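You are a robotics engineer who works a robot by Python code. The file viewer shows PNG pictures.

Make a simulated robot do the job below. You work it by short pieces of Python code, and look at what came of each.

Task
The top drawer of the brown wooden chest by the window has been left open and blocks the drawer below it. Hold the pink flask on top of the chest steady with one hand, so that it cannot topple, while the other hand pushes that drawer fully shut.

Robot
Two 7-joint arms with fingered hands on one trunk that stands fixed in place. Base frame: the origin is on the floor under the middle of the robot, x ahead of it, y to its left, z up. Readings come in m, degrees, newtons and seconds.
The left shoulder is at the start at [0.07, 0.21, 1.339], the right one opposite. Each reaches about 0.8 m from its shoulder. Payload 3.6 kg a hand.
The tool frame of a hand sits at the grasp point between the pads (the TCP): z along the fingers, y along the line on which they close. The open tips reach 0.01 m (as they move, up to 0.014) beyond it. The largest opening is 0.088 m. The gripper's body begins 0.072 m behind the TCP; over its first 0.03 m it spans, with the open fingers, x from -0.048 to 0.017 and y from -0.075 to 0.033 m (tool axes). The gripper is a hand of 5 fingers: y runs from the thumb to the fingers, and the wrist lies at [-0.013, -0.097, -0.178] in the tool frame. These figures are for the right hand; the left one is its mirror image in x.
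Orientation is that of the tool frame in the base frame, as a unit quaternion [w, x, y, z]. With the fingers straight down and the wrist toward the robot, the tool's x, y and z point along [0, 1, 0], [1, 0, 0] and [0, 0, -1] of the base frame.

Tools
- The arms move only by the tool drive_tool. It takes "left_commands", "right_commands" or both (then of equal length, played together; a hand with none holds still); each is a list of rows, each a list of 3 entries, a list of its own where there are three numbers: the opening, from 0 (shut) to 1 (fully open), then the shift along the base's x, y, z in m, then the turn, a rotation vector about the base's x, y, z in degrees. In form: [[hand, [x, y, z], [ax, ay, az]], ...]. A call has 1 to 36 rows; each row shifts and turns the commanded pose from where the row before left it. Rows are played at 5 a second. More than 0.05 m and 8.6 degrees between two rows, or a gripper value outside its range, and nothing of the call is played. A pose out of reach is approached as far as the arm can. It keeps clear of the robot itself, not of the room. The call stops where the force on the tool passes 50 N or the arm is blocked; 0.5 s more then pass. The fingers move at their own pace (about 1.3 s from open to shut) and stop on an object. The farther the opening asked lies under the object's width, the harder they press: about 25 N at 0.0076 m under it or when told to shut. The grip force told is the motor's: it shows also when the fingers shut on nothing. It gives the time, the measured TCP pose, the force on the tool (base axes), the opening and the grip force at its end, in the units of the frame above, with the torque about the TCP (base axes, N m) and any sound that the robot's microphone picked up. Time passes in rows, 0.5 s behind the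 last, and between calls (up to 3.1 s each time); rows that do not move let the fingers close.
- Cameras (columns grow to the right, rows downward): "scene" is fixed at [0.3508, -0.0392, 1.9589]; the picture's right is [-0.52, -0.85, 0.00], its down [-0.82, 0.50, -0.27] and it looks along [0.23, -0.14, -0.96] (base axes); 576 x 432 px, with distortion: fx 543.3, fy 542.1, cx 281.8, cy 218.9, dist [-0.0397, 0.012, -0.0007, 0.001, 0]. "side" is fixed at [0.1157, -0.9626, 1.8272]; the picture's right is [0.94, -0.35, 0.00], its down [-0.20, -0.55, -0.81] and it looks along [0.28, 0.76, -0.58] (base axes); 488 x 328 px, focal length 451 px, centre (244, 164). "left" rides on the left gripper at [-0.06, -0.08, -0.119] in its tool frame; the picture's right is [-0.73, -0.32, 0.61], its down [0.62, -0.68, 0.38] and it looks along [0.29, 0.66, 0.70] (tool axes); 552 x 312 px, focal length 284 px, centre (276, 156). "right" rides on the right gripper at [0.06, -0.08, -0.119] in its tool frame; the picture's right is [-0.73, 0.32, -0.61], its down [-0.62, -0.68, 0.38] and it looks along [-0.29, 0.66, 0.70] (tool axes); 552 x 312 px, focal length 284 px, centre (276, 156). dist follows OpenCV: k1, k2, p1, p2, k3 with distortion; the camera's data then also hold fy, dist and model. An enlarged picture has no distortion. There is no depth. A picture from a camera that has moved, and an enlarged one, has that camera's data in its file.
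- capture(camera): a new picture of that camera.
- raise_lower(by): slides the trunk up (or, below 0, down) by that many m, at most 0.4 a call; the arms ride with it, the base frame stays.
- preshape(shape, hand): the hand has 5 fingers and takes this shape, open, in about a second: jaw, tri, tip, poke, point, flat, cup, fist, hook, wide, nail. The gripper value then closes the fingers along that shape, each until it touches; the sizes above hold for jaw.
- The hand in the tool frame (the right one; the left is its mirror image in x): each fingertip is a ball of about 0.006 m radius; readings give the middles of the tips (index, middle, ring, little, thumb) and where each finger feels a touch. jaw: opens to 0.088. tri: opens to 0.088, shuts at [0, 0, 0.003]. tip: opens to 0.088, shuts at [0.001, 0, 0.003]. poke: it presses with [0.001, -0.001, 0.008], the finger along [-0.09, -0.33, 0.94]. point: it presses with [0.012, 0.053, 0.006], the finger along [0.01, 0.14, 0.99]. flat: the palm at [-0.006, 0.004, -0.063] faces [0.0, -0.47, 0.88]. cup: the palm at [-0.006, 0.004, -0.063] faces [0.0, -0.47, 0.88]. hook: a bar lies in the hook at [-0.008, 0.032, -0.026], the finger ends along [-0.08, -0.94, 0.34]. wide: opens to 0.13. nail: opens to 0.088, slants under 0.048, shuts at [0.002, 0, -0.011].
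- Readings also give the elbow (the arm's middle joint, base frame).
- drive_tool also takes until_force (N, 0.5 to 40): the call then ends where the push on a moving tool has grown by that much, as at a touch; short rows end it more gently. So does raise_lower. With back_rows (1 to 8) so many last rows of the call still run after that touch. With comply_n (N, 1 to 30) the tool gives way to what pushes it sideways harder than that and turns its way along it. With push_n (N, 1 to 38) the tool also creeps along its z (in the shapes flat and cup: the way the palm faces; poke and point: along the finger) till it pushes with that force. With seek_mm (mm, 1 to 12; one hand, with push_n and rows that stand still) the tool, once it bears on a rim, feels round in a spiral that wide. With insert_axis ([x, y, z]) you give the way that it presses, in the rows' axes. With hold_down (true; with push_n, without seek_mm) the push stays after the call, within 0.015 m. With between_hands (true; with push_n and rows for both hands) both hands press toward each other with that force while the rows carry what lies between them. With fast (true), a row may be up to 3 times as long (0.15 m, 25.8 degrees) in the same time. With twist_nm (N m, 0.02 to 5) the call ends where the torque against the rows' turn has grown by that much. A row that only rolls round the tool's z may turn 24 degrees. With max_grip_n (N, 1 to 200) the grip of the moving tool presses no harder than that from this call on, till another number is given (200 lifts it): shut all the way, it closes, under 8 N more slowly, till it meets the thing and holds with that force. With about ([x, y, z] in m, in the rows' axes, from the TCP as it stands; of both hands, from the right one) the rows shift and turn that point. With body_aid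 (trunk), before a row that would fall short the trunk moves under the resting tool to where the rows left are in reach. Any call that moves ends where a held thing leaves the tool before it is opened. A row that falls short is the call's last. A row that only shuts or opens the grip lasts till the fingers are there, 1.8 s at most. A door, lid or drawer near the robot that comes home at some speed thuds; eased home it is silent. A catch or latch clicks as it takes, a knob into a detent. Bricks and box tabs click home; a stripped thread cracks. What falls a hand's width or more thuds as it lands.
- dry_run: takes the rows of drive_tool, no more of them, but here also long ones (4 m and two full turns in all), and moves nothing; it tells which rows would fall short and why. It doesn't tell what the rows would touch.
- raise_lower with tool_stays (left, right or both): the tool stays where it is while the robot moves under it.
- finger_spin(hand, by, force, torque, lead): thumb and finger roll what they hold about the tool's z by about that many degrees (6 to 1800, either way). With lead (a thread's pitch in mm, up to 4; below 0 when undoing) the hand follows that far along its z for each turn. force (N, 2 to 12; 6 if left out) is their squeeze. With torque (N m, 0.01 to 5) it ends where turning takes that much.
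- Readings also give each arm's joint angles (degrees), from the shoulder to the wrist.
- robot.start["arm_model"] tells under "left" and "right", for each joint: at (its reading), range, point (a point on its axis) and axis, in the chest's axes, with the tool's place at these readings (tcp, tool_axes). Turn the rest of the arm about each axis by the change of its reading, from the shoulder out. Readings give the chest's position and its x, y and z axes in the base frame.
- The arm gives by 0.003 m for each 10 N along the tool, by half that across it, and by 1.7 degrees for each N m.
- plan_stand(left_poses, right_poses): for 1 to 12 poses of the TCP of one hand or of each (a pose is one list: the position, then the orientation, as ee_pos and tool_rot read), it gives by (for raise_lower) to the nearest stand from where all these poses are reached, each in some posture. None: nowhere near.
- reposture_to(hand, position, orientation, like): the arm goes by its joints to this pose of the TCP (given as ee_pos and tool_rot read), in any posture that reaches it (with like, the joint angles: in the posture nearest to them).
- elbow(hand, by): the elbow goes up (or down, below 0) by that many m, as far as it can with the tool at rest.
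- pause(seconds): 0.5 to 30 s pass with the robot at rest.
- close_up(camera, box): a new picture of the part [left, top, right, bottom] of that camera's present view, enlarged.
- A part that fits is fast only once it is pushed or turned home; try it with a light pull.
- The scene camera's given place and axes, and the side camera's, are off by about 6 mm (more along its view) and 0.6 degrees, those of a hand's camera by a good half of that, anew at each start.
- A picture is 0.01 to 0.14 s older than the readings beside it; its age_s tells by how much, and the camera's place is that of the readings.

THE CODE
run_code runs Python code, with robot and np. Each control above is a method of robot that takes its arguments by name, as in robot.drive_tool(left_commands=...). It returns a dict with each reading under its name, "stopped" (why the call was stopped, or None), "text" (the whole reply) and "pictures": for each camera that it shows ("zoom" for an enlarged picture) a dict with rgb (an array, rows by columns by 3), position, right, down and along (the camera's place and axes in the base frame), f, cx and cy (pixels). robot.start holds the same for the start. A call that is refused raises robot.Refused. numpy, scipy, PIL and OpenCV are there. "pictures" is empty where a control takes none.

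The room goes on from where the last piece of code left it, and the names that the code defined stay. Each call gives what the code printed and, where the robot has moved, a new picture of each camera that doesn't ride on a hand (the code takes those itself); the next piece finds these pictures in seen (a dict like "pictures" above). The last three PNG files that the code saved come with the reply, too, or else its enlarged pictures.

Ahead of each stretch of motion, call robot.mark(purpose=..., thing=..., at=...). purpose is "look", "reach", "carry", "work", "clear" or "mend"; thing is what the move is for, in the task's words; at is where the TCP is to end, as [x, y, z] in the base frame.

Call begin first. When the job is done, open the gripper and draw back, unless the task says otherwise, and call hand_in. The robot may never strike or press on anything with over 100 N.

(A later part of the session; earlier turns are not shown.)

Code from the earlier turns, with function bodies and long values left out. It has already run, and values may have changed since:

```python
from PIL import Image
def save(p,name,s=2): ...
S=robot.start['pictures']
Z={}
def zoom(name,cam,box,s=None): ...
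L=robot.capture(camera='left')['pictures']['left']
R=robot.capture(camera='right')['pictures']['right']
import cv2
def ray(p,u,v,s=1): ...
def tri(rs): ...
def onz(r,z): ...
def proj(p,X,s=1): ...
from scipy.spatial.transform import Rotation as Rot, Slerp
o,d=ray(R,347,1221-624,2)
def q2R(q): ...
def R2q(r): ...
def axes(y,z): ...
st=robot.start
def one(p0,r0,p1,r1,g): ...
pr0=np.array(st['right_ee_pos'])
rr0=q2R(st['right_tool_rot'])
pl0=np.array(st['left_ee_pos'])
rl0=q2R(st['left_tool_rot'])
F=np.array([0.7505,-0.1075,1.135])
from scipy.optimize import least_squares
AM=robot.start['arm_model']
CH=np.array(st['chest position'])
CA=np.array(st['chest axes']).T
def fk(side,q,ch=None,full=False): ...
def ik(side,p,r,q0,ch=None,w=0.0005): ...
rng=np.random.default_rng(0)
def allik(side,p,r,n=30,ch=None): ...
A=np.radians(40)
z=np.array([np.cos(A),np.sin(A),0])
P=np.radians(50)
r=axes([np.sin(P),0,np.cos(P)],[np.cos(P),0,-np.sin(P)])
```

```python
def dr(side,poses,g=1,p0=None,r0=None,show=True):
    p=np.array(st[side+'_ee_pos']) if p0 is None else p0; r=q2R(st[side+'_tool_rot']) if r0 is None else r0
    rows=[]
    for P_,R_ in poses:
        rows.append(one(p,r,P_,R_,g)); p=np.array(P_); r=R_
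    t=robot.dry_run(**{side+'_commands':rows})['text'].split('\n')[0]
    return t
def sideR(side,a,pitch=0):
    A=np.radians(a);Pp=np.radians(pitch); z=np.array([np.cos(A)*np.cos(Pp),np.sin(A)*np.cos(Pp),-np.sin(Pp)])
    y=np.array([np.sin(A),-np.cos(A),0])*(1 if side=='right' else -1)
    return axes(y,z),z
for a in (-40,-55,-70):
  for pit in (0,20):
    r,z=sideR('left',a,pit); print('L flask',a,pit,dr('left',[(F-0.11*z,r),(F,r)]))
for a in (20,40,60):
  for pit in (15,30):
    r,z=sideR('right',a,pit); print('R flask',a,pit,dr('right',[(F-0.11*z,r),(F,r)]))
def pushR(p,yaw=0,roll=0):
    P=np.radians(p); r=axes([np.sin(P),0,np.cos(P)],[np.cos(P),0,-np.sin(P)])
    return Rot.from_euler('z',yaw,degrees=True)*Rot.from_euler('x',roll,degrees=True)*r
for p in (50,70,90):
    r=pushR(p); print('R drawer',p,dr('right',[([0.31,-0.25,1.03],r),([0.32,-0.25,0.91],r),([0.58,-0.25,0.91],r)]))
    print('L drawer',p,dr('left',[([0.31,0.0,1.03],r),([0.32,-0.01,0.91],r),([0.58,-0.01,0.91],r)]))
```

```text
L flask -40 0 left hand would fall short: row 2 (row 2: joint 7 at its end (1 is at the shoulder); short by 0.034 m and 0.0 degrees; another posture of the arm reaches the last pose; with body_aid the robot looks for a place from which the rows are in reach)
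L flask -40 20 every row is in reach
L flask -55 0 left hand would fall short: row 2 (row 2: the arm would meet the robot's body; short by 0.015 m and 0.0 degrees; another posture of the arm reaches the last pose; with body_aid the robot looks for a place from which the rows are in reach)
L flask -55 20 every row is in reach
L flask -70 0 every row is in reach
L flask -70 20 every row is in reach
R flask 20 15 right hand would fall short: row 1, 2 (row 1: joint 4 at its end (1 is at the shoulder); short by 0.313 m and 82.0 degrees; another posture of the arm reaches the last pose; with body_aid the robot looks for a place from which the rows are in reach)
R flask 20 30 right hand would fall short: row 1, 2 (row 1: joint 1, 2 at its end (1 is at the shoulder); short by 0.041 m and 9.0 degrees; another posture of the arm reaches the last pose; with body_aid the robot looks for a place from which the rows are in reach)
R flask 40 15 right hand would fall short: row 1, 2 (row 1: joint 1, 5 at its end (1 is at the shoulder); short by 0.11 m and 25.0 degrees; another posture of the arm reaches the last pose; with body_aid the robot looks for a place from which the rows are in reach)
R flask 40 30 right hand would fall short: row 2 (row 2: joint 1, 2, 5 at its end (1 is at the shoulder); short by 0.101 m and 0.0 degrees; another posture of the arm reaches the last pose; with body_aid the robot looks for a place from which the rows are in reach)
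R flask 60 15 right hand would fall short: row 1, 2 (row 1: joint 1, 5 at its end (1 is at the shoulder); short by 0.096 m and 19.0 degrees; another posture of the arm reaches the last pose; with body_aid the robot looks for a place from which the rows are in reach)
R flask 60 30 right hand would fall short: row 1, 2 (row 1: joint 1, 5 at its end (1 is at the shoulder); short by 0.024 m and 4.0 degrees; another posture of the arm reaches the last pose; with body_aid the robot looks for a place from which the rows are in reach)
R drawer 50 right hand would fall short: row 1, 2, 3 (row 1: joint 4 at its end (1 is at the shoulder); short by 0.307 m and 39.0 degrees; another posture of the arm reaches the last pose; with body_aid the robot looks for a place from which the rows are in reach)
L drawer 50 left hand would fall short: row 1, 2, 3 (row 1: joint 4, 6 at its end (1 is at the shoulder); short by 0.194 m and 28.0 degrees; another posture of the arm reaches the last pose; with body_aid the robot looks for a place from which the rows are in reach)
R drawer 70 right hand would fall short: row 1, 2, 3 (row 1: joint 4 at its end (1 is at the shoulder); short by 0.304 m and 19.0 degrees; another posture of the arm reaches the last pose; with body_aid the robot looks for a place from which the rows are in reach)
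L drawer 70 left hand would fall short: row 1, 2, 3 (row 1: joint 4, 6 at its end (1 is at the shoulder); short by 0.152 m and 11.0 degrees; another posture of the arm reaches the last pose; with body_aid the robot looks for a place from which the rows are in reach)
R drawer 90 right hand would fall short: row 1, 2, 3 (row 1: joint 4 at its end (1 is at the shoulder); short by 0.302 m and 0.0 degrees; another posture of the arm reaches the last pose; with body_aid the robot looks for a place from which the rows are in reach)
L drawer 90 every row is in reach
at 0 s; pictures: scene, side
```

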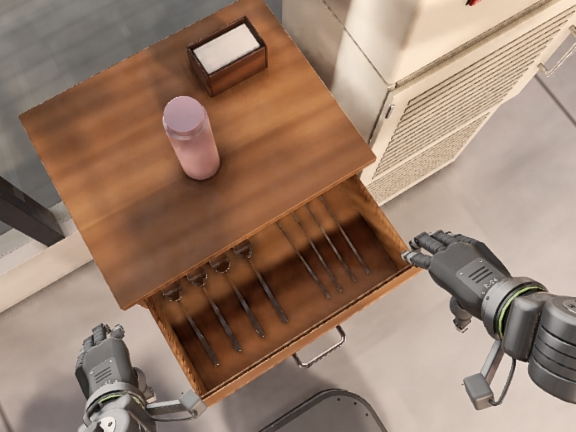

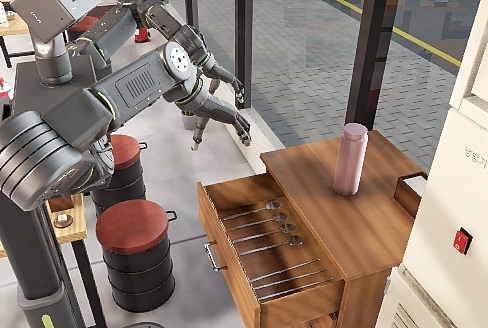

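```python
np.set_printoptions(suppress=True,linewidth=160)
qr0=np.array(st['right_joint angles']); ql0=np.array(st['left_joint angles'])
def jpath(side,q0,q1,n=10,ch=None):
    out=[]
    for s in np.linspace(0,1,n+1):
        q=q0+(q1-q0)*s; P,Rt,pts,_=fk(side,q,ch,True); out.append((P,Rot.from_matrix(Rt)))
        print(round(s,2),P.round(3),'z',Rt[:,2].round(2),'y',Rt[:,1].round(2),'elb',pts[3].round(2),'wr',pts[5].round(2))
    return out
for a in (30,45):
    r,z=sideR('right',a,0)
    for seed in ([50,30,-60,90,-45,-30,-160],[60,40,-80,90,-40,-40,-150]):
        q,e=ik('right',F-0.11*z,r,np.array(seed,float)); q2,e2=ik('right',F,r,q)
        print(a,q.round(0),round(e,4),q2.round(0),round(e2,4))
    path=jpath('right',qr0,q)
    print(dr('right',path[1:]+[(F,r)]))
r=pushR(60)
q,e=ik('right',np.array([0.30,-0.25,0.93]),r,np.array([0,30,-30,110,-70,50,-100.])); print(q.round(0),e)
path=jpath('right',qr0,q); print(dr('right',path[1:]))
```

```text
30 [  47.   40.  -72.   97.  -37.  -61. -172.] 0.0 [  56.   20.  -72.   66.  -38.  -51. -169.] 0.0
30 [  54.   41.  -81.   97.  -35.  -64. -167.] 0.0 [  61.   21.  -83.   66.  -33.  -54. -163.] 0.0
0.0 [ 0.333 -0.239  1.345] z [ 0.  0. -1.] y [1. 0. 0.] elb [ 0.03 -0.46  1.52] wr [ 0.24 -0.25  1.52]
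0.1 [ 0.364 -0.218  1.356] z [ 0.04  0.35 -0.94] y [1.   0.06 0.07] elb [ 0.04 -0.48  1.48] wr [ 0.26 -0.3   1.51]
0.2 [ 0.4   -0.209  1.375] z [ 0.1   0.63 -0.77] y [0.98 0.06 0.18] elb [ 0.05 -0.5   1.43] wr [ 0.29 -0.34  1.49]
0.3 [ 0.44  -0.213  1.392] z [ 0.17  0.83 -0.53] y [ 0.96 -0.03  0.27] elb [ 0.07 -0.51  1.39] wr [ 0.32 -0.37  1.45]
0.4 [ 0.483 -0.226  1.397] z [ 0.26  0.93 -0.27] y [ 0.94 -0.17  0.31] elb [ 0.1  -0.52  1.35] wr [ 0.35 -0.38  1.4 ]
0.5 [ 0.528 -0.241  1.384] z [ 0.36  0.93 -0.04] y [ 0.9  -0.33  0.29] elb [ 0.12 -0.51  1.31] wr [ 0.38 -0.38  1.35]
0.6 [ 0.572 -0.249  1.352] z [0.47 0.87 0.12] y [ 0.85 -0.49  0.21] elb [ 0.15 -0.5   1.28] wr [ 0.41 -0.36  1.3 ]
0.7 [ 0.611 -0.245  1.304] z [0.59 0.78 0.19] y [ 0.78 -0.62  0.11] elb [ 0.19 -0.48  1.25] wr [ 0.43 -0.32  1.25]
0.8 [ 0.639 -0.226  1.247] z [0.71 0.68 0.18] y [ 0.69 -0.72  0.03] elb [ 0.22 -0.45  1.22] wr [ 0.45 -0.28  1.2 ]
0.9 [ 0.654 -0.197  1.188] z [0.8  0.59 0.11] y [ 0.59 -0.8  -0.02] elb [ 0.25 -0.42  1.21] wr [ 0.45 -0.22  1.16]
1.0 [ 0.655 -0.162  1.135] z [0.87 0.5  0.  ] y [ 0.5  -0.87 -0.  ] elb [ 0.28 -0.39  1.19] wr [ 0.45 -0.17  1.12]
every row is in reach
45 [  45.   46.  -66.   90.  -44.  -34. -163.] 0.0 [  56.   26.  -70.   66.  -46.  -31. -161.] 0.0
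45 [  57.   48.  -83.   90.  -44.  -40. -153.] 0.0 [  60.   27.  -79.   66.  -44.  -34. -156.] 0.0
0.0 [ 0.333 -0.239  1.345] z [ 0.  0. -1.] y [1. 0. 0.] elb [ 0.03 -0.46  1.52] wr [ 0.24 -0.25  1.52]
0.1 [ 0.365 -0.229  1.356] z [ 0.04  0.32 -0.95] y [1.   0.02 0.05] elb [ 0.04 -0.48  1.48] wr [ 0.26 -0.3   1.52]
0.2 [ 0.402 -0.228  1.369] z [ 0.1   0.59 -0.8 ] y [ 0.99 -0.    0.12] elb [ 0.05 -0.5   1.44] wr [ 0.29 -0.34  1.49]
0.3 [ 0.441 -0.236  1.377] z [ 0.16  0.78 -0.61] y [ 0.98 -0.07  0.17] elb [ 0.07 -0.51  1.4 ] wr [ 0.32 -0.38  1.46]
0.4 [ 0.484 -0.249  1.374] z [ 0.23  0.89 -0.39] y [ 0.97 -0.17  0.19] elb [ 0.09 -0.52  1.36] wr [ 0.35 -0.4   1.41]
0.5 [ 0.527 -0.26   1.357] z [ 0.31  0.93 -0.19] y [ 0.94 -0.28  0.18] elb [ 0.11 -0.51  1.33] wr [ 0.38 -0.4   1.36]
0.6 [ 0.569 -0.264  1.325] z [ 0.4   0.92 -0.04] y [ 0.91 -0.39  0.13] elb [ 0.14 -0.51  1.3 ] wr [ 0.41 -0.39  1.31]
0.7 [ 0.607 -0.258  1.282] z [0.49 0.87 0.05] y [ 0.87 -0.49  0.06] elb [ 0.17 -0.49  1.27] wr [ 0.44 -0.37  1.26]
0.8 [ 0.638 -0.241  1.233] z [0.57 0.82 0.08] y [ 0.82 -0.57  0.01] elb [ 0.2  -0.47  1.25] wr [ 0.46 -0.33  1.21]
0.9 [ 0.66  -0.215  1.182] z [0.65 0.76 0.05] y [ 0.76 -0.65 -0.02] elb [ 0.24 -0.45  1.23] wr [ 0.47 -0.29  1.16]
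1.0 [ 0.673 -0.185  1.135] z [0.71 0.71 0.  ] y [ 0.71 -0.71 -0.  ] elb [ 0.26 -0.42  1.22] wr [ 0.48 -0.24  1.12]
every row is in reach
[ -53.   19.    7.  127. -164.    9. -172.] 0.25011589066772694
0.0 [ 0.333 -0.239  1.345] z [ 0.  0. -1.] y [1. 0. 0.] elb [ 0.03 -0.46  1.52] wr [ 0.24 -0.25  1.52]
0.1 [ 0.369 -0.231  1.322] z [ 0.05  0.1  -0.99] y [0.99 0.15 0.06] elb [ 0.06 -0.49  1.47] wr [ 0.27 -0.28  1.49]
0.2 [ 0.4   -0.226  1.295] z [ 0.1   0.21 -0.97] y [0.96 0.24 0.15] elb [ 0.09 -0.51  1.42] wr [ 0.29 -0.3   1.45]
0.3 [ 0.425 -0.225  1.261] z [ 0.15  0.31 -0.94] y [0.93 0.28 0.24] elb [ 0.1  -0.52  1.36] wr [ 0.31 -0.32  1.4 ]
0.4 [ 0.442 -0.227  1.221] z [ 0.22  0.38 -0.9 ] y [0.9  0.27 0.33] elb [ 0.09 -0.51  1.3 ] wr [ 0.32 -0.33  1.34]
0.5 [ 0.449 -0.233  1.175] z [ 0.29  0.43 -0.86] y [0.88 0.22 0.41] elb [ 0.07 -0.5   1.24] wr [ 0.32 -0.34  1.28]
0.6 [ 0.444 -0.241  1.125] z [ 0.36  0.43 -0.83] y [0.87 0.16 0.47] elb [ 0.04 -0.48  1.2 ] wr [ 0.3  -0.35  1.22]
0.7 [ 0.427 -0.25   1.072] z [ 0.43  0.4  -0.81] y [0.86 0.1  0.5 ] elb [-0.   -0.45  1.16] wr [ 0.27 -0.34  1.16]
0.8 [ 0.397 -0.257  1.02 ] z [ 0.47  0.33 -0.82] y [0.86 0.05 0.51] elb [-0.05 -0.41  1.14] wr [ 0.23 -0.33  1.11]
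0.9 [ 0.354 -0.26   0.972] z [ 0.49  0.23 -0.84] y [0.86 0.01 0.51] elb [-0.1  -0.36  1.13] wr [ 0.18 -0.32  1.07]
1.0 [ 0.301 -0.26   0.932] z [ 0.48  0.11 -0.87] y [ 0.88 -0.    0.48] elb [-0.14 -0.31  1.14] wr [ 0.13 -0.29  1.04]
every row is in reach
at 0 s; pictures: scene, side
```

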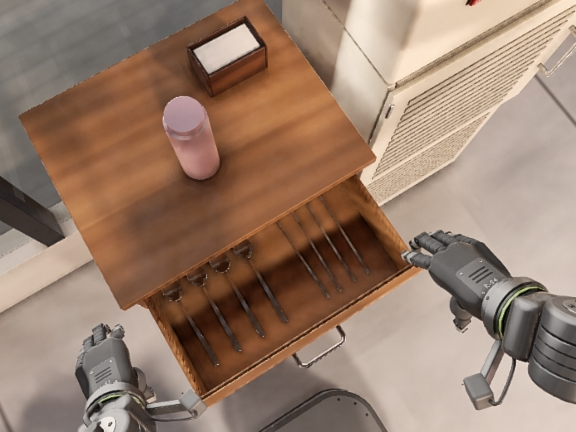

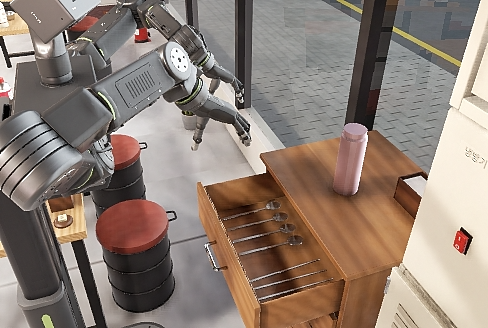

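```python
LP=np.array([0.315,-0.015,0.89])
for p,yaw,roll in ((55,-15,0),(60,-20,0),(65,-15,0),(55,-25,0)):
    r=pushR(p,yaw,roll)
    print('---',p,yaw)
    allik('left',LP,r,12)
    print('end');allik('left',LP+[0.28,0,0],r,8)
```

```text
--- 55 -15
[ 19.  27. -99. 107. -59. -77.  98.] [0.16 0.32 1.07]
[ -3.  25. -73. 107. -70. -58.  88.] [0.06 0.32 1.05]
[-20.  17. -53. 107. -78. -41.  82.] [-0.01  0.28  1.05]
[ -41.   -9.  -24.  107. -109.   -5.   88.] [-0.1   0.15  1.09]
[-42. -12. -22. 107.  51.   3. -74.] [-0.11  0.14  1.1 ]
[-42. -13. -21. 107.  34.   2. -58.] [-0.11  0.13  1.1 ]
[-43. -14. -20. 107.  -6.   2. -19.] [-0.11  0.13  1.1 ]
[ -43.  -16.  -19.  107.  133.   -3. -160.] [-0.11  0.12  1.11]
[-44. -19. -17. 107. -74.   6.  45.] [-0.11  0.1   1.12]
end
[ 45.  14. -90.  67. -39. -44. 109.] [0.28 0.26 1.12]
[ 45.  14. -90.  67. -39. -44. 109.] [0.28 0.26 1.12]
[ 19.   3. -42.  67. -51. -23.  72.] [0.19 0.21 1.06]
[  19.    2.  -40.   67.  129.   22. -110.] [0.19 0.2  1.06]
[ 10. -19.  -4.  67.   7.  -8. -26.] [0.15 0.11 1.06]
--- 60 -20
[ 13.  30. -89. 111. -55. -66.  89.] [0.14 0.34 1.07]
[  5.  29. -80. 111. -57. -59.  84.] [0.1  0.34 1.06]
[ -18.   20.  -53.  111.  118.   38. -112.] [-0.    0.29  1.05]
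[ -27.   12.  -42.  111.  119.   28. -122.] [-0.05  0.26  1.06]
[ -32.    5.  -34.  111.  124.   20. -134.] [-0.07  0.22  1.07]
[ -44.  -20.  -15.  111. -137.   13.  106.] [-0.11  0.1   1.11]
[-45. -23. -13. 111.  50. -16. -83.] [-0.11  0.09  1.12]
end
[  57.   15. -109.   69.  -27.  -43.  116.] [0.32 0.26 1.17]
[ 39.  15. -76.  69. 148.  33. -91.] [0.27 0.27 1.11]
[ 20.   4. -40.  69. -25. -22.  45.] [0.2  0.21 1.06]
--- 65 -15
[  26.   26. -102.  112.  -42.  -81.   94.] [0.19 0.32 1.08]
[  -3.   25.  -70.  112.  127.   60. -105.] [0.07 0.31 1.05]
[-12.  20. -59. 112. -55. -52.  68.] [0.02 0.29 1.05]
[ -31.    4.  -38.  112.  125.   31. -134.] [-0.07  0.22  1.06]
[-34.  -0. -34. 112. -52. -26.  38.] [-0.08  0.19  1.07]
[ -40.  -10.  -26.  112.  143.   17. -165.] [-0.1   0.14  1.09]
[-45. -22. -18. 112.   4. -13. -37.] [-0.11  0.09  1.12]
end
[ 44.  14. -82.  70. 160.  41. -93.] [0.28 0.26 1.12]
[ 15. -10. -20.  70. -18. -26.  17.] [0.17 0.15 1.06]
[ 13. -16. -11.  70. -14. -24.   1.] [0.16 0.12 1.06]
--- 55 -25
[  1.  31. -75. 109. -67. -50.  89.] [0.08 0.34 1.06]
[ -0.  31. -74. 109. -67. -48.  88.] [0.08 0.34 1.06]
[ -6.  29. -67. 109. -69. -44.  85.] [0.05 0.34 1.06]
[-38.  -3. -23. 109.  30.  -4. -49.] [-0.1   0.18  1.08]
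[-39.  -6. -21. 109.  53.  -7. -74.] [-0.1   0.17  1.09]
end
[ 31.  14. -64.  67. -48. -21.  90.] [0.24 0.26 1.09]
[ 29.  13. -59.  67. 133.  20. -95.] [0.23 0.26 1.08]
[ 20.   6. -41.  67. -32. -12.  52.] [0.2  0.23 1.06]
at 0 s; pictures: none, as the robot has not moved
```

```python
def bez(ps,s):
    ps=[np.array(p,float) for p in ps]
    while len(ps)>1: ps=[a*(1-s)+b*s for a,b in zip(ps,ps[1:])]
    return ps[0]
for p,yaw in ((60,-20),(70,-20)):
    r=pushR(p,yaw)
    q,e=ik('left',LP,r,np.array([5,29,-80,111,-57,-59,84.])); print(q.round(0),e)
    path=jpath('left',ql0,q); print(dr('left',path[1:]+[(LP+[0.28,0,0],r)]))
for p,yaw in ((60,-20),(70,-20),(60,-35),(75,-10)):
  r=pushR(p,yaw); sl=Slerp([0,1],Rot.concatenate([rl0,r]))
  for ex in (1,2,3):
    path=[(bez([pl0,[0.36,0.09,1.14],[0.29,0.01,1.03],LP],s),sl(s**ex)) for s in np.linspace(0,1,13)[1:]]
    print(p,yaw,ex,dr('left',path+[(LP+[0.28,0,0],r)])[:150])
```

```text
[  5.  29. -79. 111. -57. -59.  84.] 1.0681397680453387e-09
0.0 [0.458 0.119 1.236] z [ 0. -0. -1.] y [1. 0. 0.] elb [0.29 0.41 1.43] wr [0.36 0.13 1.41]
0.1 [0.482 0.104 1.197] z [ 0.06 -0.02 -1.  ] y [ 1.   -0.04  0.06] elb [0.3  0.41 1.39] wr [0.38 0.12 1.37]
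0.2 [0.498 0.087 1.155] z [ 0.12 -0.04 -0.99] y [ 0.99 -0.09  0.12] elb [0.31 0.4  1.34] wr [0.38 0.12 1.32]
0.3 [0.504 0.071 1.114] z [ 0.17 -0.07 -0.98] y [ 0.98 -0.13  0.18] elb [0.32 0.39 1.3 ] wr [0.38 0.11 1.27]
0.4 [0.502 0.055 1.072] z [ 0.23 -0.1  -0.97] y [ 0.96 -0.16  0.24] elb [0.31 0.38 1.25] wr [0.37 0.1  1.22]
0.5 [0.491 0.04  1.032] z [ 0.27 -0.13 -0.95] y [ 0.94 -0.18  0.29] elb [0.29 0.38 1.21] wr [0.35 0.09 1.17]
0.6 [0.471 0.026 0.994] z [ 0.32 -0.15 -0.94] y [ 0.92 -0.2   0.35] elb [0.27 0.37 1.16] wr [0.33 0.08 1.13]
0.7 [0.442 0.014 0.961] z [ 0.36 -0.17 -0.92] y [ 0.89 -0.22  0.39] elb [0.24 0.36 1.13] wr [0.29 0.08 1.08]
0.8 [0.407 0.003 0.931] z [ 0.4  -0.18 -0.9 ] y [ 0.87 -0.24  0.44] elb [0.2  0.35 1.1 ] wr [0.25 0.07 1.05]
0.9 [ 0.364 -0.006  0.908] z [ 0.44 -0.18 -0.88] y [ 0.84 -0.27  0.47] elb [0.15 0.34 1.07] wr [0.21 0.06 1.02]
1.0 [ 0.315 -0.015  0.89 ] z [ 0.47 -0.17 -0.87] y [ 0.81 -0.3   0.5 ] elb [0.1  0.34 1.06] wr [0.16 0.06 1.  ]
every row is in reach
[  3.  27. -73. 115. -41. -61.  69.] 2.354581215423989e-09
0.0 [0.458 0.119 1.236] z [ 0. -0. -1.] y [1. 0. 0.] elb [0.29 0.41 1.43] wr [0.36 0.13 1.41]
0.1 [0.475 0.101 1.196] z [ 0.04 -0.01 -1.  ] y [ 1.   -0.07  0.04] elb [0.3  0.41 1.39] wr [0.37 0.12 1.37]
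0.2 [0.484 0.081 1.155] z [ 0.07 -0.03 -1.  ] y [ 0.99 -0.14  0.08] elb [0.32 0.4  1.34] wr [0.38 0.11 1.32]
0.3 [0.486 0.061 1.113] z [ 0.11 -0.06 -0.99] y [ 0.97 -0.2   0.12] elb [0.32 0.39 1.3 ] wr [0.38 0.1  1.28]
0.4 [0.48  0.042 1.073] z [ 0.14 -0.09 -0.99] y [ 0.96 -0.24  0.16] elb [0.31 0.38 1.25] wr [0.37 0.09 1.23]
0.5 [0.468 0.025 1.035] z [ 0.17 -0.12 -0.98] y [ 0.94 -0.27  0.2 ] elb [0.29 0.37 1.2 ] wr [0.35 0.09 1.19]
0.6 [0.448 0.011 0.999] z [ 0.21 -0.15 -0.97] y [ 0.93 -0.29  0.24] elb [0.27 0.36 1.16] wr [0.33 0.08 1.15]
0.7 [ 0.423 -0.     0.966] z [ 0.24 -0.16 -0.96] y [ 0.91 -0.3   0.28] elb [0.24 0.36 1.12] wr [0.3  0.07 1.11]
0.8 [ 0.392 -0.008  0.937] z [ 0.27 -0.16 -0.95] y [ 0.9  -0.31  0.31] elb [0.19 0.35 1.09] wr [0.26 0.06 1.07]
0.9 [ 0.356 -0.013  0.911] z [ 0.3  -0.15 -0.94] y [ 0.89 -0.31  0.33] elb [0.15 0.34 1.07] wr [0.22 0.05 1.05]
1.0 [ 0.315 -0.015  0.89 ] z [ 0.32 -0.12 -0.94] y [ 0.88 -0.32  0.34] elb [0.09 0.33 1.06] wr [0.18 0.05 1.02]
every row is in reach
60 -20 1 left hand would fall short: row 3, 4, 5, 6, 7, 8, 9, 10, 11, 12, 13 (row 3: joint 4 at its end (1 is at the shoulder); short by 0.025 m and 2.0 degree
60 -20 2 left hand would fall short: row 4, 5, 6, 7, 8, 9, 10, 11, 12, 13 (row 4: joint 4 at its end (1 is at the shoulder); short by 0.034 m and 2.0 degrees; 
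60 -20 3 left hand would fall short: row 4, 5, 6, 7, 8, 9, 10, 11, 12, 13 (row 4: joint 4 at its end (1 is at the shoulder); short by 0.019 m and 1.0 degrees; 
70 -20 1 left hand would fall short: row 3, 4, 5, 6, 7, 8, 9, 10, 11, 12, 13 (row 3: joint 4 at its end (1 is at the shoulder); short by 0.018 m and 1.0 degree
70 -20 2 left hand would fall short: row 4, 5, 6, 7, 8, 9, 10, 11, 12, 13 (row 4: joint 4 at its end (1 is at the shoulder); short by 0.029 m and 1.0 degrees; 
70 -20 3 left hand would fall short: row 4, 5, 6, 7, 9, 10, 11, 12, 13 (row 4: joint 4 at its end (1 is at the shoulder); short by 0.012 m and 0.0 degrees; ano
60 -35 1 left hand would fall short: row 3, 4, 5, 6, 7, 8, 9, 10, 11, 12, 13 (row 3: joint 4 at its end (1 is at the shoulder); short by 0.029 m and 3.0 degree
60 -35 2 left hand would fall short: row 4, 5, 6, 7, 8, 9, 10, 11, 12, 13 (row 4: joint 4 at its end (1 is at the shoulder); short by 0.035 m and 2.0 degrees; 
60 -35 3 left hand would fall short: row 4, 5, 6, 7, 8, 9, 10, 11, 12, 13 (row 4: joint 4 at its end (1 is at the shoulder); short by 0.021 m and 1.0 degrees; 
75 -10 1 left hand would fall short: row 3, 4, 5, 6, 7, 8, 9, 10, 11, 12, 13 (row 3: joint 4 at its end (1 is at the shoulder); short by 0.011 m and 1.0 degree
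75 -10 2 left hand would fall short: row 4, 5, 6, 7, 8, 9, 10, 11, 12, 13 (row 4: joint 4 at its end (1 is at the shoulder); short by 0.024 m and 1.0 degrees; 
75 -10 3 left hand would fall short: row 4, 5, 6, 10, 11, 12, 13 (row 4: joint 4 at its end (1 is at the shoulder); short by 0.012 m and 0.0 degrees; another p
at 0 s; pictures: scene, side
```

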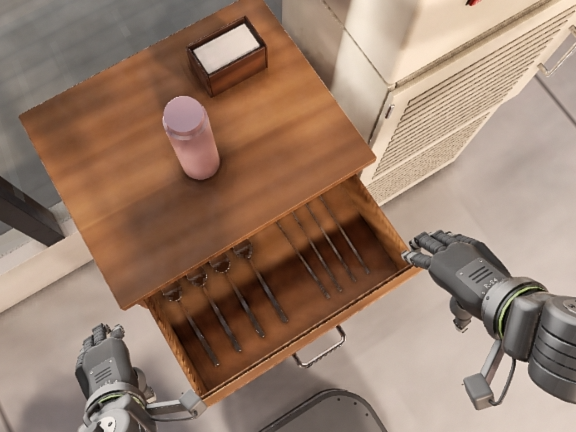

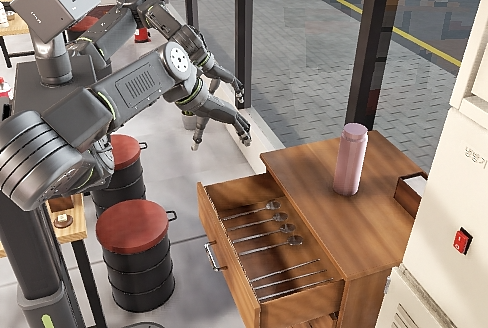

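```python
def rows_from(path,p0,r0,g):
    rows=[];p=np.array(p0);r=r0
    for i,(P_,R_) in enumerate(path):
        rows.append(one(p,r,P_,R_,g[i] if hasattr(g,'__len__') else g));p=np.array(P_);r=R_
    return rows
def stats(rows): return len(rows),max(np.linalg.norm(r[1]) for r in rows).round(3),max(np.linalg.norm(r[2]) for r in rows).round(1),round(sum(np.linalg.norm(r[1]) for r in rows),3)
def ease(n,ramp=0.25):
    t=(np.arange(n)+0.5)/n; v=np.minimum(1,np.minimum(t,1-t)/ramp); v=np.sin(v*np.pi/2); s=np.cumsum(v); return s/s[-1]
RG,zg=sideR('right',40,0); PG=F-0.10*zg
qg,e=ik('right',PG,RG,np.array([57,48,-83,90,-44,-40,-153.])); print(qg.round(0),e)
def rpath(n,ctrl=None):
    out=[]
    P0,R0=fk('right',qr0); dR=rr0*Rot.from_matrix(R0).inv()
    for s in ease(n):
        P,Rt=fk('right',qr0+(qg-qr0)*s); P=P+(pr0-P0)*(1-s)
        Rr=Rot.from_rotvec(dR.as_rotvec()*(1-s))*Rot.from_matrix(Rt)
        if ctrl is not None: P=bez([pr0]+ctrl+[PG],s)
        out.append((P,Rr))
    return out
for ctrl in (None,[[0.46,-0.24,1.35],[0.59,-0.24,1.22]],[[0.46,-0.24,1.38],[0.60,-0.24,1.24]],[[0.46,-0.24,1.33],[0.59,-0.24,1.16]]):
    rows=rows_from(rpath(22,ctrl),pr0,rr0,1.0)
    print(ctrl,stats(rows),robot.dry_run(right_commands=rows+[[1,list(0.104*zg),[0,0,0]]])['text'][:200])
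```

```text
[  58.   45.  -85.   92.  -39.  -49. -158.] 3.307657674026412e-09
None (22, np.float64(0.036), np.float64(10.1), np.float64(0.513)) every row is in reach
right fingertips at the last pose, as now bent (base frame): [[0.784, -0.142, 1.14], [0.786, -0.142, 1.126], [0.783, -0.144, 1.112], [0.77, -0.152, 1.099], [0.72, -0.066, 1.135]]
[[0.46, -0.24, 1.35], [0.59, -0.24, 1.22]] (22, np.float64(0.025), np.float64(10.1), np.float64(0.419)) every row is in reach
right fingertips at the last pose, as now bent (base frame): [[0.784, -0.141, 1.14], [0.786, -0.141, 1.126], [0.783, -0.143, 1.112], [0.77, -0.152, 1.099], [0.72, -0.066, 1.135]]
[[0.46, -0.24, 1.38], [0.6, -0.24, 1.24]] (22, np.float64(0.026), np.float64(10.1), np.float64(0.431)) every row is in reach
right fingertips at the last pose, as now bent (base frame): [[0.784, -0.141, 1.14], [0.786, -0.141, 1.126], [0.783, -0.143, 1.112], [0.77, -0.152, 1.099], [0.72, -0.066, 1.135]]
[[0.46, -0.24, 1.33], [0.59, -0.24, 1.16]] (22, np.float64(0.025), np.float64(10.1), np.float64(0.414)) every row is in reach
right fingertips at the last pose, as now bent (base frame): [[0.784, -0.141, 1.141], [0.786, -0.141, 1.127], [0.783, -0.143, 1.113], [0.77, -0.152, 1.1], [0.72, -0.066, 1.136]]
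at 0 s; pictures: scene, side
```

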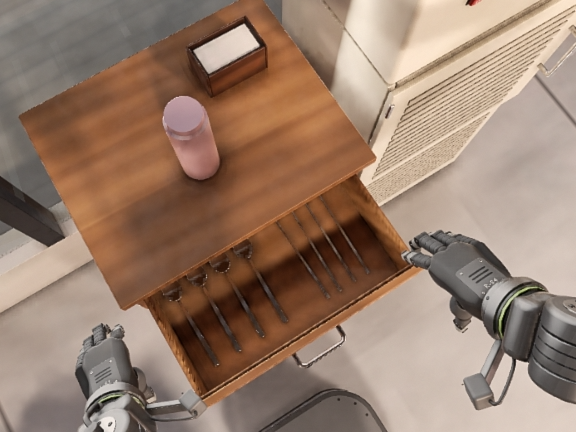

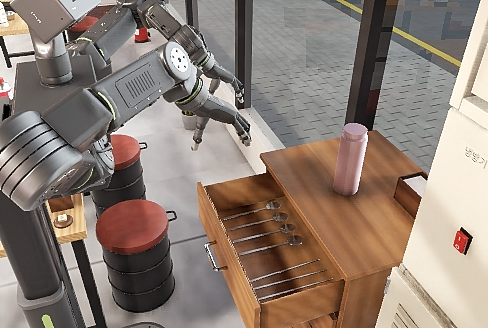

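```python
def resample(fn,n,ramp=0.25,wr=0.05/8.6):
    ss=np.linspace(0,1,201); ps=[fn(s) for s in ss]
    d=[np.hypot(np.linalg.norm(b[0]-a[0]),wr*np.degrees((b[1]*a[1].inv()).magnitude())) for a,b in zip(ps,ps[1:])]
    c=np.r_[0,np.cumsum(d)]; c/=c[-1]
    return [fn(float(np.interp(u,c,ss))) for u in ease(n,ramp)]
P0,R0=fk('right',qr0); dR=rr0*Rot.from_matrix(R0).inv()
def rfn(s):
    P,Rt=fk('right',qr0+(qg-qr0)*s)
    return bez([pr0,[0.46,-0.24,1.35],[0.59,-0.24,1.20],PG],s),Rot.from_rotvec(dR.as_rotvec()*(1-s))*Rot.from_matrix(Rt)
rows=rows_from(resample(rfn,22),pr0,rr0,1.0); print(stats(rows))
t=robot.dry_run(right_commands=rows+[[1,list(0.104*zg),[0,0,0]]])['text']; print(t)
def show(r,keys=None):
    print('stopped:',r['stopped']); print(r['text'])
if t.startswith('every row') and stats(rows)[2]<=8.5:
    robot.mark(purpose='reach',thing='pink flask',at=[float(v) for v in PG])
    r=robot.drive_tool(right_commands=rows); show(r); last=r
    R1=robot.capture(camera='right')['pictures']['right']; save(R1,'r1.png',2)
```

```text
(22, np.float64(0.033), np.float64(7.7), np.float64(0.418))
every row is in reach
right fingertips at the last pose, as now bent (base frame): [[0.784, -0.142, 1.14], [0.786, -0.142, 1.126], [0.784, -0.144, 1.112], [0.77, -0.152, 1.099], [0.72, -0.066, 1.135]]
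stopped: None
time: 6.3
left_ee_pos: [0.4578, 0.119, 1.2344]
left_tool_rot: [0.0, 0.706, 0.708, -0.001]
left_ft_force: [-0.3, -0.2, 0.6]
left_torque: [0.03, 0.03, -0.02]
left_gripper_width: 0.0879
left_gripper_force: 0.1
left_shape: jaw
left_fingertips: [[-0.0047, 0.0486, 0.002], [0.009, 0.0501, 0.004], [0.0224, 0.0496, -0.0004], [0.0362, 0.0479, -0.0154], [0.0005, -0.0491, 0.0017]]
left_joint angles: [113.4, 46.6, -99.9, 129.4, 70.0, -81.0, 85.4]
left_elbow: [0.2858, 0.4154, 1.4265]
right_ee_pos: [0.6715, -0.1718, 1.1354]
right_tool_rot: [-0.24, 0.667, 0.241, 0.663]
right_ft_force: [-0.2, 0.5, -1.0]
right_torque: [0.01, 0.03, -0.01]
right_gripper_width: 0.0877
right_gripper_force: 0.1
right_shape: jaw
right_fingertips: [[0.0047, 0.0491, 0.0019], [-0.0091, 0.0503, 0.0031], [-0.023, 0.0503, -0.0008], [-0.0359, 0.0486, -0.0162], [0.0001, -0.0502, 0.0013]]
right_joint angles: [16.9, -4.7, 5.0, 93.2, -162.8, 21.3, -112.2]
right_elbow: [0.1914, -0.1859, 1.0567]
right joints allow a turn about the tool's z of: [10.0, -130.0]
trunk travel left (down, up): [-0.875, 0.065]
chest position: [0.0026, 0.0006, 1.3389]
chest axes: [[1.0, 0.0, -0.0026], [0.0, 1.0, -0.0004], [0.0026, 0.0004, 1.0]]
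at 6 s; pictures: scene, side, r1.png
```

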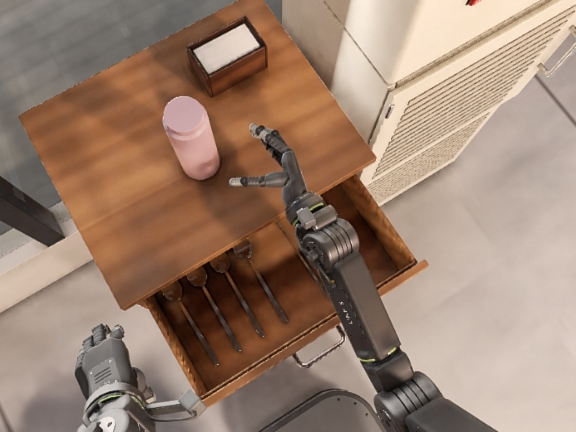

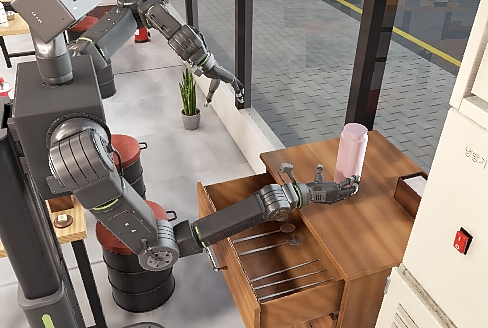

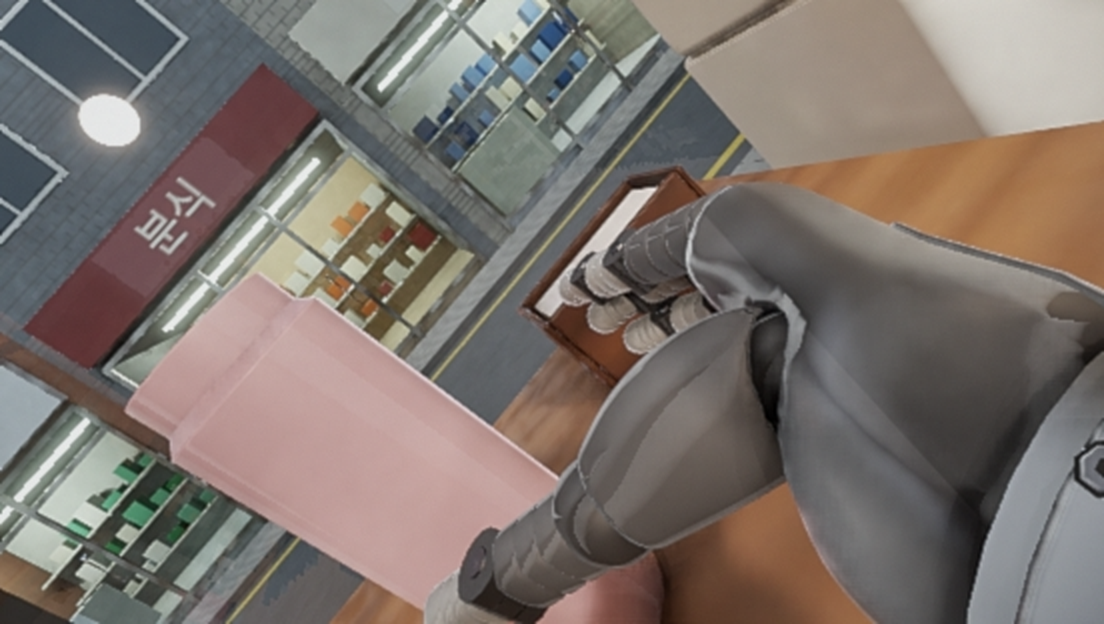

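```python
from PIL import ImageDraw
def tips(r,side): 
    return np.array(r[side+'_ee_pos'])+q2R(r[side+'_tool_rot']).apply(np.array(r[side+'_fingertips']))
def overlay(p,name,s,c=F[:2],rad=0.0353,tp=None):
    im=Image.fromarray(p['rgb']); im=im.resize((int(im.width*s),int(im.height*s)),Image.LANCZOS); d=ImageDraw.Draw(im)
    for zz,rr_ in ((1.01,rad),(1.135,rad),(1.188,rad),(1.21,0.0303)):
        pts=[tuple(proj(p,[c[0]+rr_*np.cos(t),c[1]+rr_*np.sin(t),zz],s)) for t in np.linspace(0,2*np.pi,49)]
        d.line(pts,fill=(0,255,0),width=1)
    if tp is not None:
        for X in tp:
            u,v=proj(p,X,s); d.ellipse([u-3,v-3,u+3,v+3],outline=(255,0,0),width=2)
    im.save(name)
zoom('z6','scene',[150,80,310,200]); zoom('z7','side',[270,110,390,210])
T=tips(last,'right')
overlay(Z['z6'],'o1.png',2,tp=T); overlay(Z['z7'],'o2.png',2,tp=T); overlay(R1,'o3.png',2,tp=T)
# silhouette planes in the hand camera
def vplane(p,a,b,s):
    o,d1=ray(p,*a,s);_,d2=ray(p,*b,s); n=np.cross(d1,d2); return o,n/np.linalg.norm(n)
for a,b in (((318,299),(558,478)),((176,464),(422,608))):
    o,n=vplane(R1,a,b,2); print(n.round(3),(np.array([F[0],F[1],1.14])-o)@n)
```

```text
z6 {'position': array([ 0.3508, -0.0392,  1.9589]), 'right': array([-0.52  , -0.8542,  0.    ]), 'down': array([-0.8216,  0.5002, -0.2734]), 'along': array([ 0.2335, -0.1422, -0.9619]), 'f': 1946.8, 'cx': 474.6, 'cy': 501.9, 'age_s': 0.043, 'rgb': (435, 576, 3)}
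z7 {'position': array([ 0.1157, -0.9626,  1.8272]), 'right': array([ 0.937 , -0.3494,  0.    ]), 'down': array([-0.2034, -0.5453, -0.8132]), 'along': array([ 0.2842,  0.7619, -0.582 ]), 'f': 1477.9, 'cx': -38.1, 'cy': 177.1, 'age_s': 0.053, 'rgb': (328, 488, 3)}
[-0.172  0.985 -0.002] 0.04104131729916844
[-0.462  0.887 -0.007] -0.030936491921400393
at 6 s; pictures: o1.png, o2.png, o3.png
```

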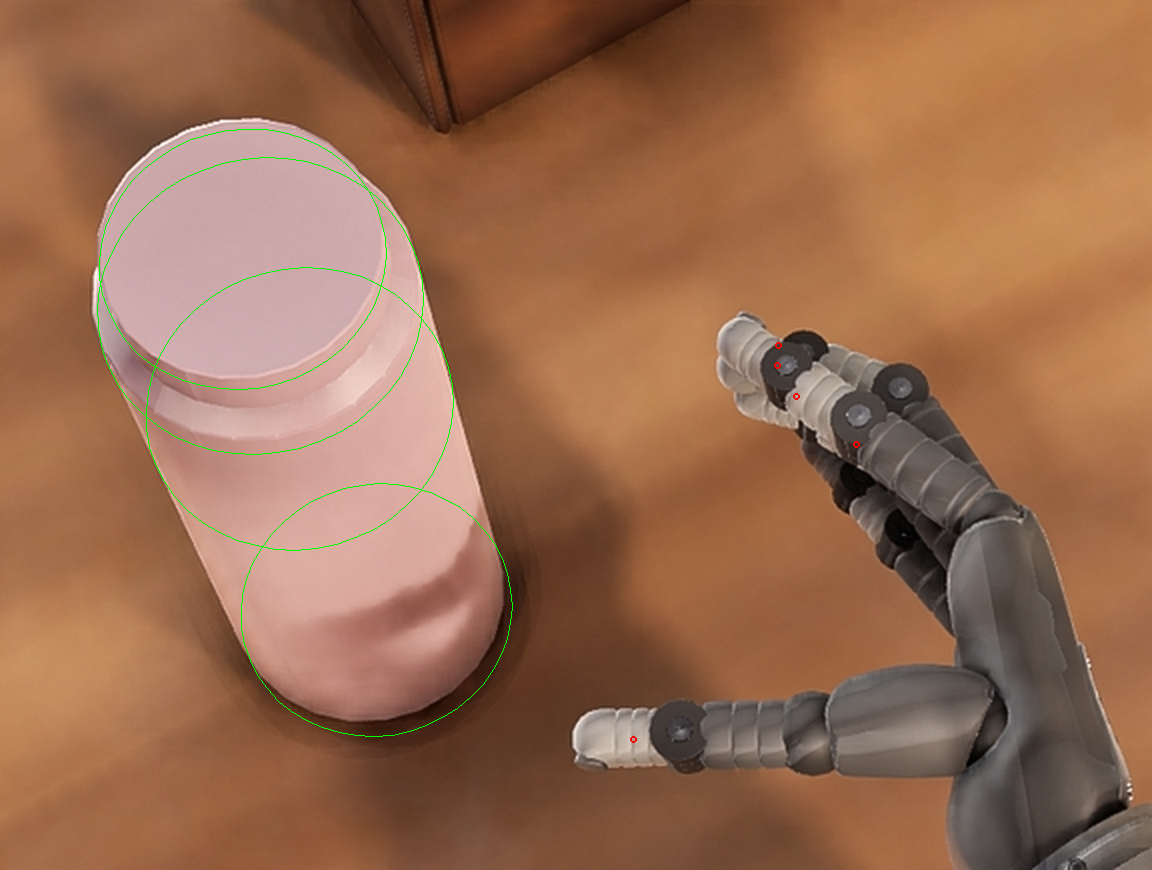

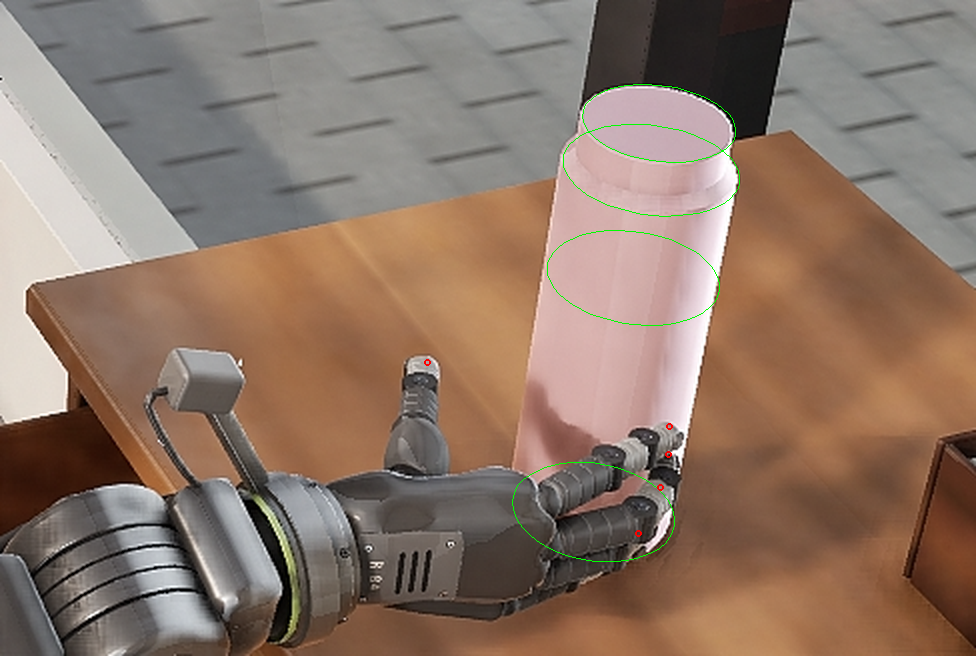

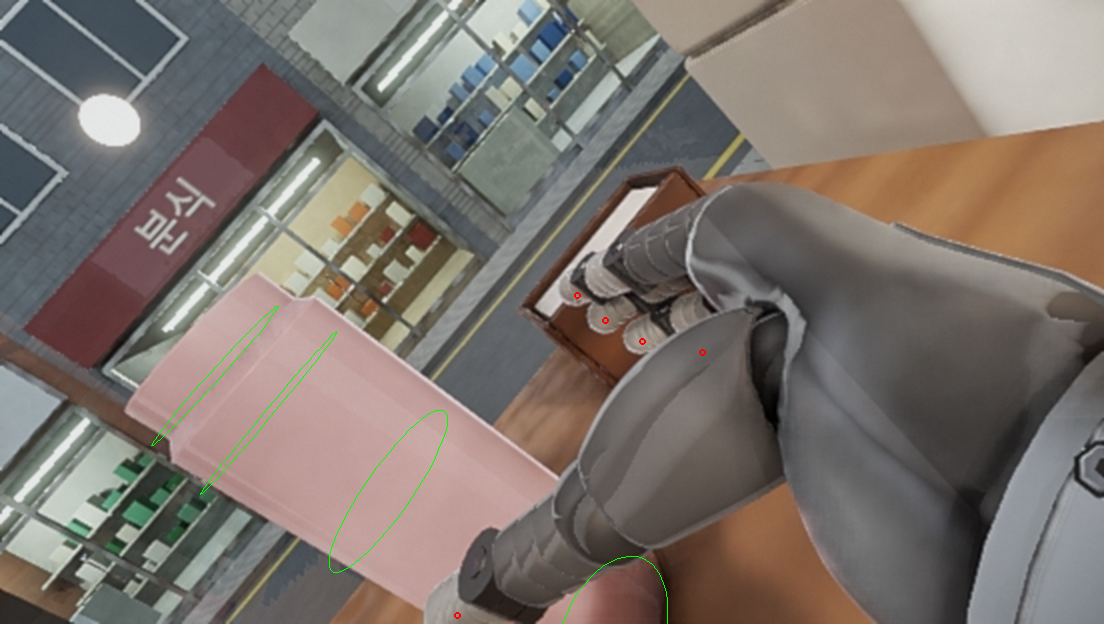

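```python
camid={'z1':'side','z2':'side','z7':'side','z3':'scene','z4':'scene','z5':'scene','z6':'scene','sc':'scene','L':'left','R':'right','R1':'right'}
PIC=dict(Z); PIC.update(sc=S['scene'],L=L,R=R,R1=R1)
cams=['scene','side','left','right']
def corr(name,cp):
    p=dict(PIC[name]); e=cp[cams.index(camid[name])]
    B=np.c_[p['right'],p['down'],p['along']]; B2=B@cv2.Rodrigues(e[3:].copy())[0]
    p['position']=p['position']+B@e[:3]; p['right'],p['down'],p['along']=B2.T; return p
obs={'FL':[('z5',100,274),('z1',180,221),('L',673,371),('z7',28,287)],
'FR':[('z4',668,63),('z2',768,460),('R',543,388)],
'BL':[('sc',38,233),('z1',657,123),('L',506,95),('z7',790,130)],
'ftop':[('z3',423,315),('z1',572,118),('z6',240,247),('z7',656,124),('R1',190,341)],
'mountR':[('z2',299,420),('R',174,486)],'mountL':[('z2',256,321),('R',53,414)],
'hR':[('z4',553,725),('z2',257,427),('R',148,511)],'hL':[('z4',405,818),('z2',222,333),('R',23,449)],
'dR':[('z2',411,580),('R',410,591),('sc',857,526)],'dL':[('z2',184,88),('sc',415,814)],
'sp4':[('z5',822,330),('z2',347,369),('R',140,384)],
'sp1':[('z5',522,520),('z2',284,233),('L',983,552)],
'sp2':[('z5',621,458),('z2',302,275),('L',1053,513),('R',22,310)],
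'box':[('z3',568,95),('z1',750,316),('R',557,63),('R1',522,310)]}
obs['box']=[('z3',568,95),('z1',750,316),('R1',522,310)]
Tl0=tips(st,'left');Tr0=tips(st,'right')
known=[('z6',742,340,T[0]),('z6',598,735,T[4]),('z7',422,367,T[4]),('z7',671,434,T[0]),('R1',574,291,T[0]),('R1',602,318,T[1]),('R1',640,338,T[2]),('L',540,299,Tl0[0]),('L',508,327,Tl0[1])]
names=list(obs); X0=np.array([tri([ray(PIC[n],u,v,2) for n,u,v in obs[k]])[0] for k in names])
sil=[('R1',(318,299),(558,478),1),('R1',(176,464),(422,608),-1),('z6',(126,400),(243,648),0),('z6',(428,305),(497,550),0),('z7',(556,180),(514,465),0),('z7',(737,198),(694,425),0)]
def res(x):
    cp=x[:24].reshape(4,6); X=x[24:-1].reshape(-1,3); rad=x[-1]; out=[]
    PC={n:corr(n,cp) for n in camid}
    for i,k in enumerate(names):
        for n,u,v in obs[k]:
            o,d=ray(PC[n],u,v,2); out+=list(np.cross(X[i]-o,d)/0.0015)
    for n,u,v,Xk in known:
        o,d=ray(PC[n],u,v,2); out+=list(np.cross(Xk-o,d)/0.0012)
    c=X[names.index('ftop')]
    for n,a,b,_ in sil:
        o,nn=vplane(PC[n],a,b,2); out.append((abs((np.array([c[0],c[1],1.13])-o)@nn)-rad)/0.0008)
    for j,sg in enumerate((1,1,.58,.58)):
        out+=list(cp[j,:3]/(np.array([.005,.005,.009])*sg))+list(cp[j,3:]/(np.radians(.5)*sg))
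    return np.array(out)
sol=least_squares(res,np.r_[np.zeros(24),X0.ravel(),0.035],loss='soft_l1',x_scale=0.01)
CP=sol.x[:24].reshape(4,6); print((CP*[1000,1000,1000,57.3,57.3,57.3]).round(1),np.abs(sol.fun).max(),np.sqrt((sol.fun**2).mean()))
PT=dict(zip(names,sol.x[24:-1].reshape(-1,3)))
for k in names: print(k,PT[k].round(4))
print('radius',sol.x[-1])
```

```text
[[ 1.9  1.1  0.1 -0.   0.4  0.5]
 [ 1.9  1.8  6.5  0.2  0.  -0.6]
 [-3.3 -2.3 -3.7 -0.2  0.1 -0.1]
 [ 1.1  0.6  0.6 -0.2  0.1  0.2]] 4.734819987689117 0.6703291852402464
FL [0.5821 0.1362 1.0179]
FR [ 0.5832 -0.3963  1.0165]
BL [1.0126 0.135  1.0213]
ftop [ 0.7436 -0.1148  1.2203]
mountR [ 0.3623 -0.1809  0.9051]
mountL [ 0.3633 -0.0802  0.9034]
hR [ 0.3354 -0.1765  0.9042]
hL [ 0.3358 -0.0837  0.9034]
dR [ 0.3679 -0.3762  0.976 ]
dL [0.3639 0.0945 0.9891]
sp4 [ 0.4268 -0.1012  0.8527]
sp1 [0.4272 0.057  0.8513]
sp2 [0.4276 0.0069 0.8503]
box [ 0.8454 -0.1995  1.105 ]
radius 0.03489783580521291
at 6 s; pictures: none, as the robot has not moved
```

```python
Fc=np.array([0.7436,-0.1140,1.137]); G=Fc+0.003*zg
p=np.array(last['right_ee_pos']); rr=q2R(last['right_tool_rot'])
d=G-p; print(d)
s=np.r_[0,ease(9,0.4)]
rows=[[1.0,list(map(float,d*k)),[0,0,0]] for k in np.diff(s)]
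t=robot.dry_run(right_commands=rows)['text']; print(t)
if t.startswith('every row'):
    robot.mark(purpose='reach',thing='pink flask',at=[float(v) for v in G])
    last=robot.drive_tool(right_commands=rows); show(last)
    R2=robot.capture(camera='right')['pictures']['right']; save(R2,'r2.png',2)
    zoom('z8','scene',[150,80,310,200],2)
```

```text
[0.07439813 0.05972836 0.0016    ]
every row is in reach
right fingertips at the last pose, as now bent (base frame): [[0.779, -0.149, 1.142], [0.781, -0.149, 1.128], [0.778, -0.151, 1.114], [0.765, -0.16, 1.101], [0.715, -0.073, 1.137]]
stopped: None
time: 8.6
left_ee_pos: [0.4578, 0.1194, 1.2344]
left_tool_rot: [0.0, 0.706, 0.708, -0.001]
left_ft_force: [-0.6, -0.1, 0.4]
left_torque: [-0.01, -0.05, 0.02]
left_gripper_width: 0.0879
left_gripper_force: 0.0
left_shape: jaw
left_fingertips: [[-0.0047, 0.0486, 0.002], [0.009, 0.0501, 0.004], [0.0224, 0.0496, -0.0004], [0.0362, 0.0479, -0.0154], [0.0005, -0.0491, 0.0017]]
left_joint angles: [113.4, 46.6, -99.8, 129.5, 70.0, -81.1, 85.4]
left_elbow: [0.2833, 0.4158, 1.4246]
right_ee_pos: [0.7479, -0.112, 1.1374]
right_tool_rot: [-0.24, 0.667, 0.241, 0.663]
right_ft_force: [-0.6, 0.1, 0.3]
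right_torque: [0.02, 0.0, 0.0]
right_gripper_width: 0.0877
right_gripper_force: 0.0
right_shape: jaw
right_fingertips: [[0.0047, 0.0491, 0.0019], [-0.0091, 0.0503, 0.0031], [-0.023, 0.0503, -0.0008], [-0.0359, 0.0486, -0.0162], [0.0001, -0.0502, 0.0013]]
right_joint angles: [32.3, -13.7, 9.0, 69.9, -165.0, 12.4, -121.2]
right_elbow: [0.2582, -0.1433, 1.1024]
right joints allow a turn about the tool's z of: [0.0, -60.0]
trunk travel left (down, up): [-0.875, 0.065]
chest position: [0.003, 0.001, 1.3389]
chest axes: [[1.0, 0.0, -0.0029], [0.0, 1.0, -0.0007], [0.0029, 0.0007, 1.0]]
z8 {'position': array([ 0.3508, -0.0392,  1.9589]), 'right': array([-0.52  , -0.8542,  0.    ]), 'down': array([-0.8216,  0.5002, -0.2734]), 'along': array([ 0.2335, -0.1422, -0.9619]), 'f': 1946.8, 'cx': 474.6, 'cy': 501.9, 'age_s': 0.033, 'rgb': (435, 576, 3)}
at 9 s; pictures: scene, side, r2.png, z8.png
```

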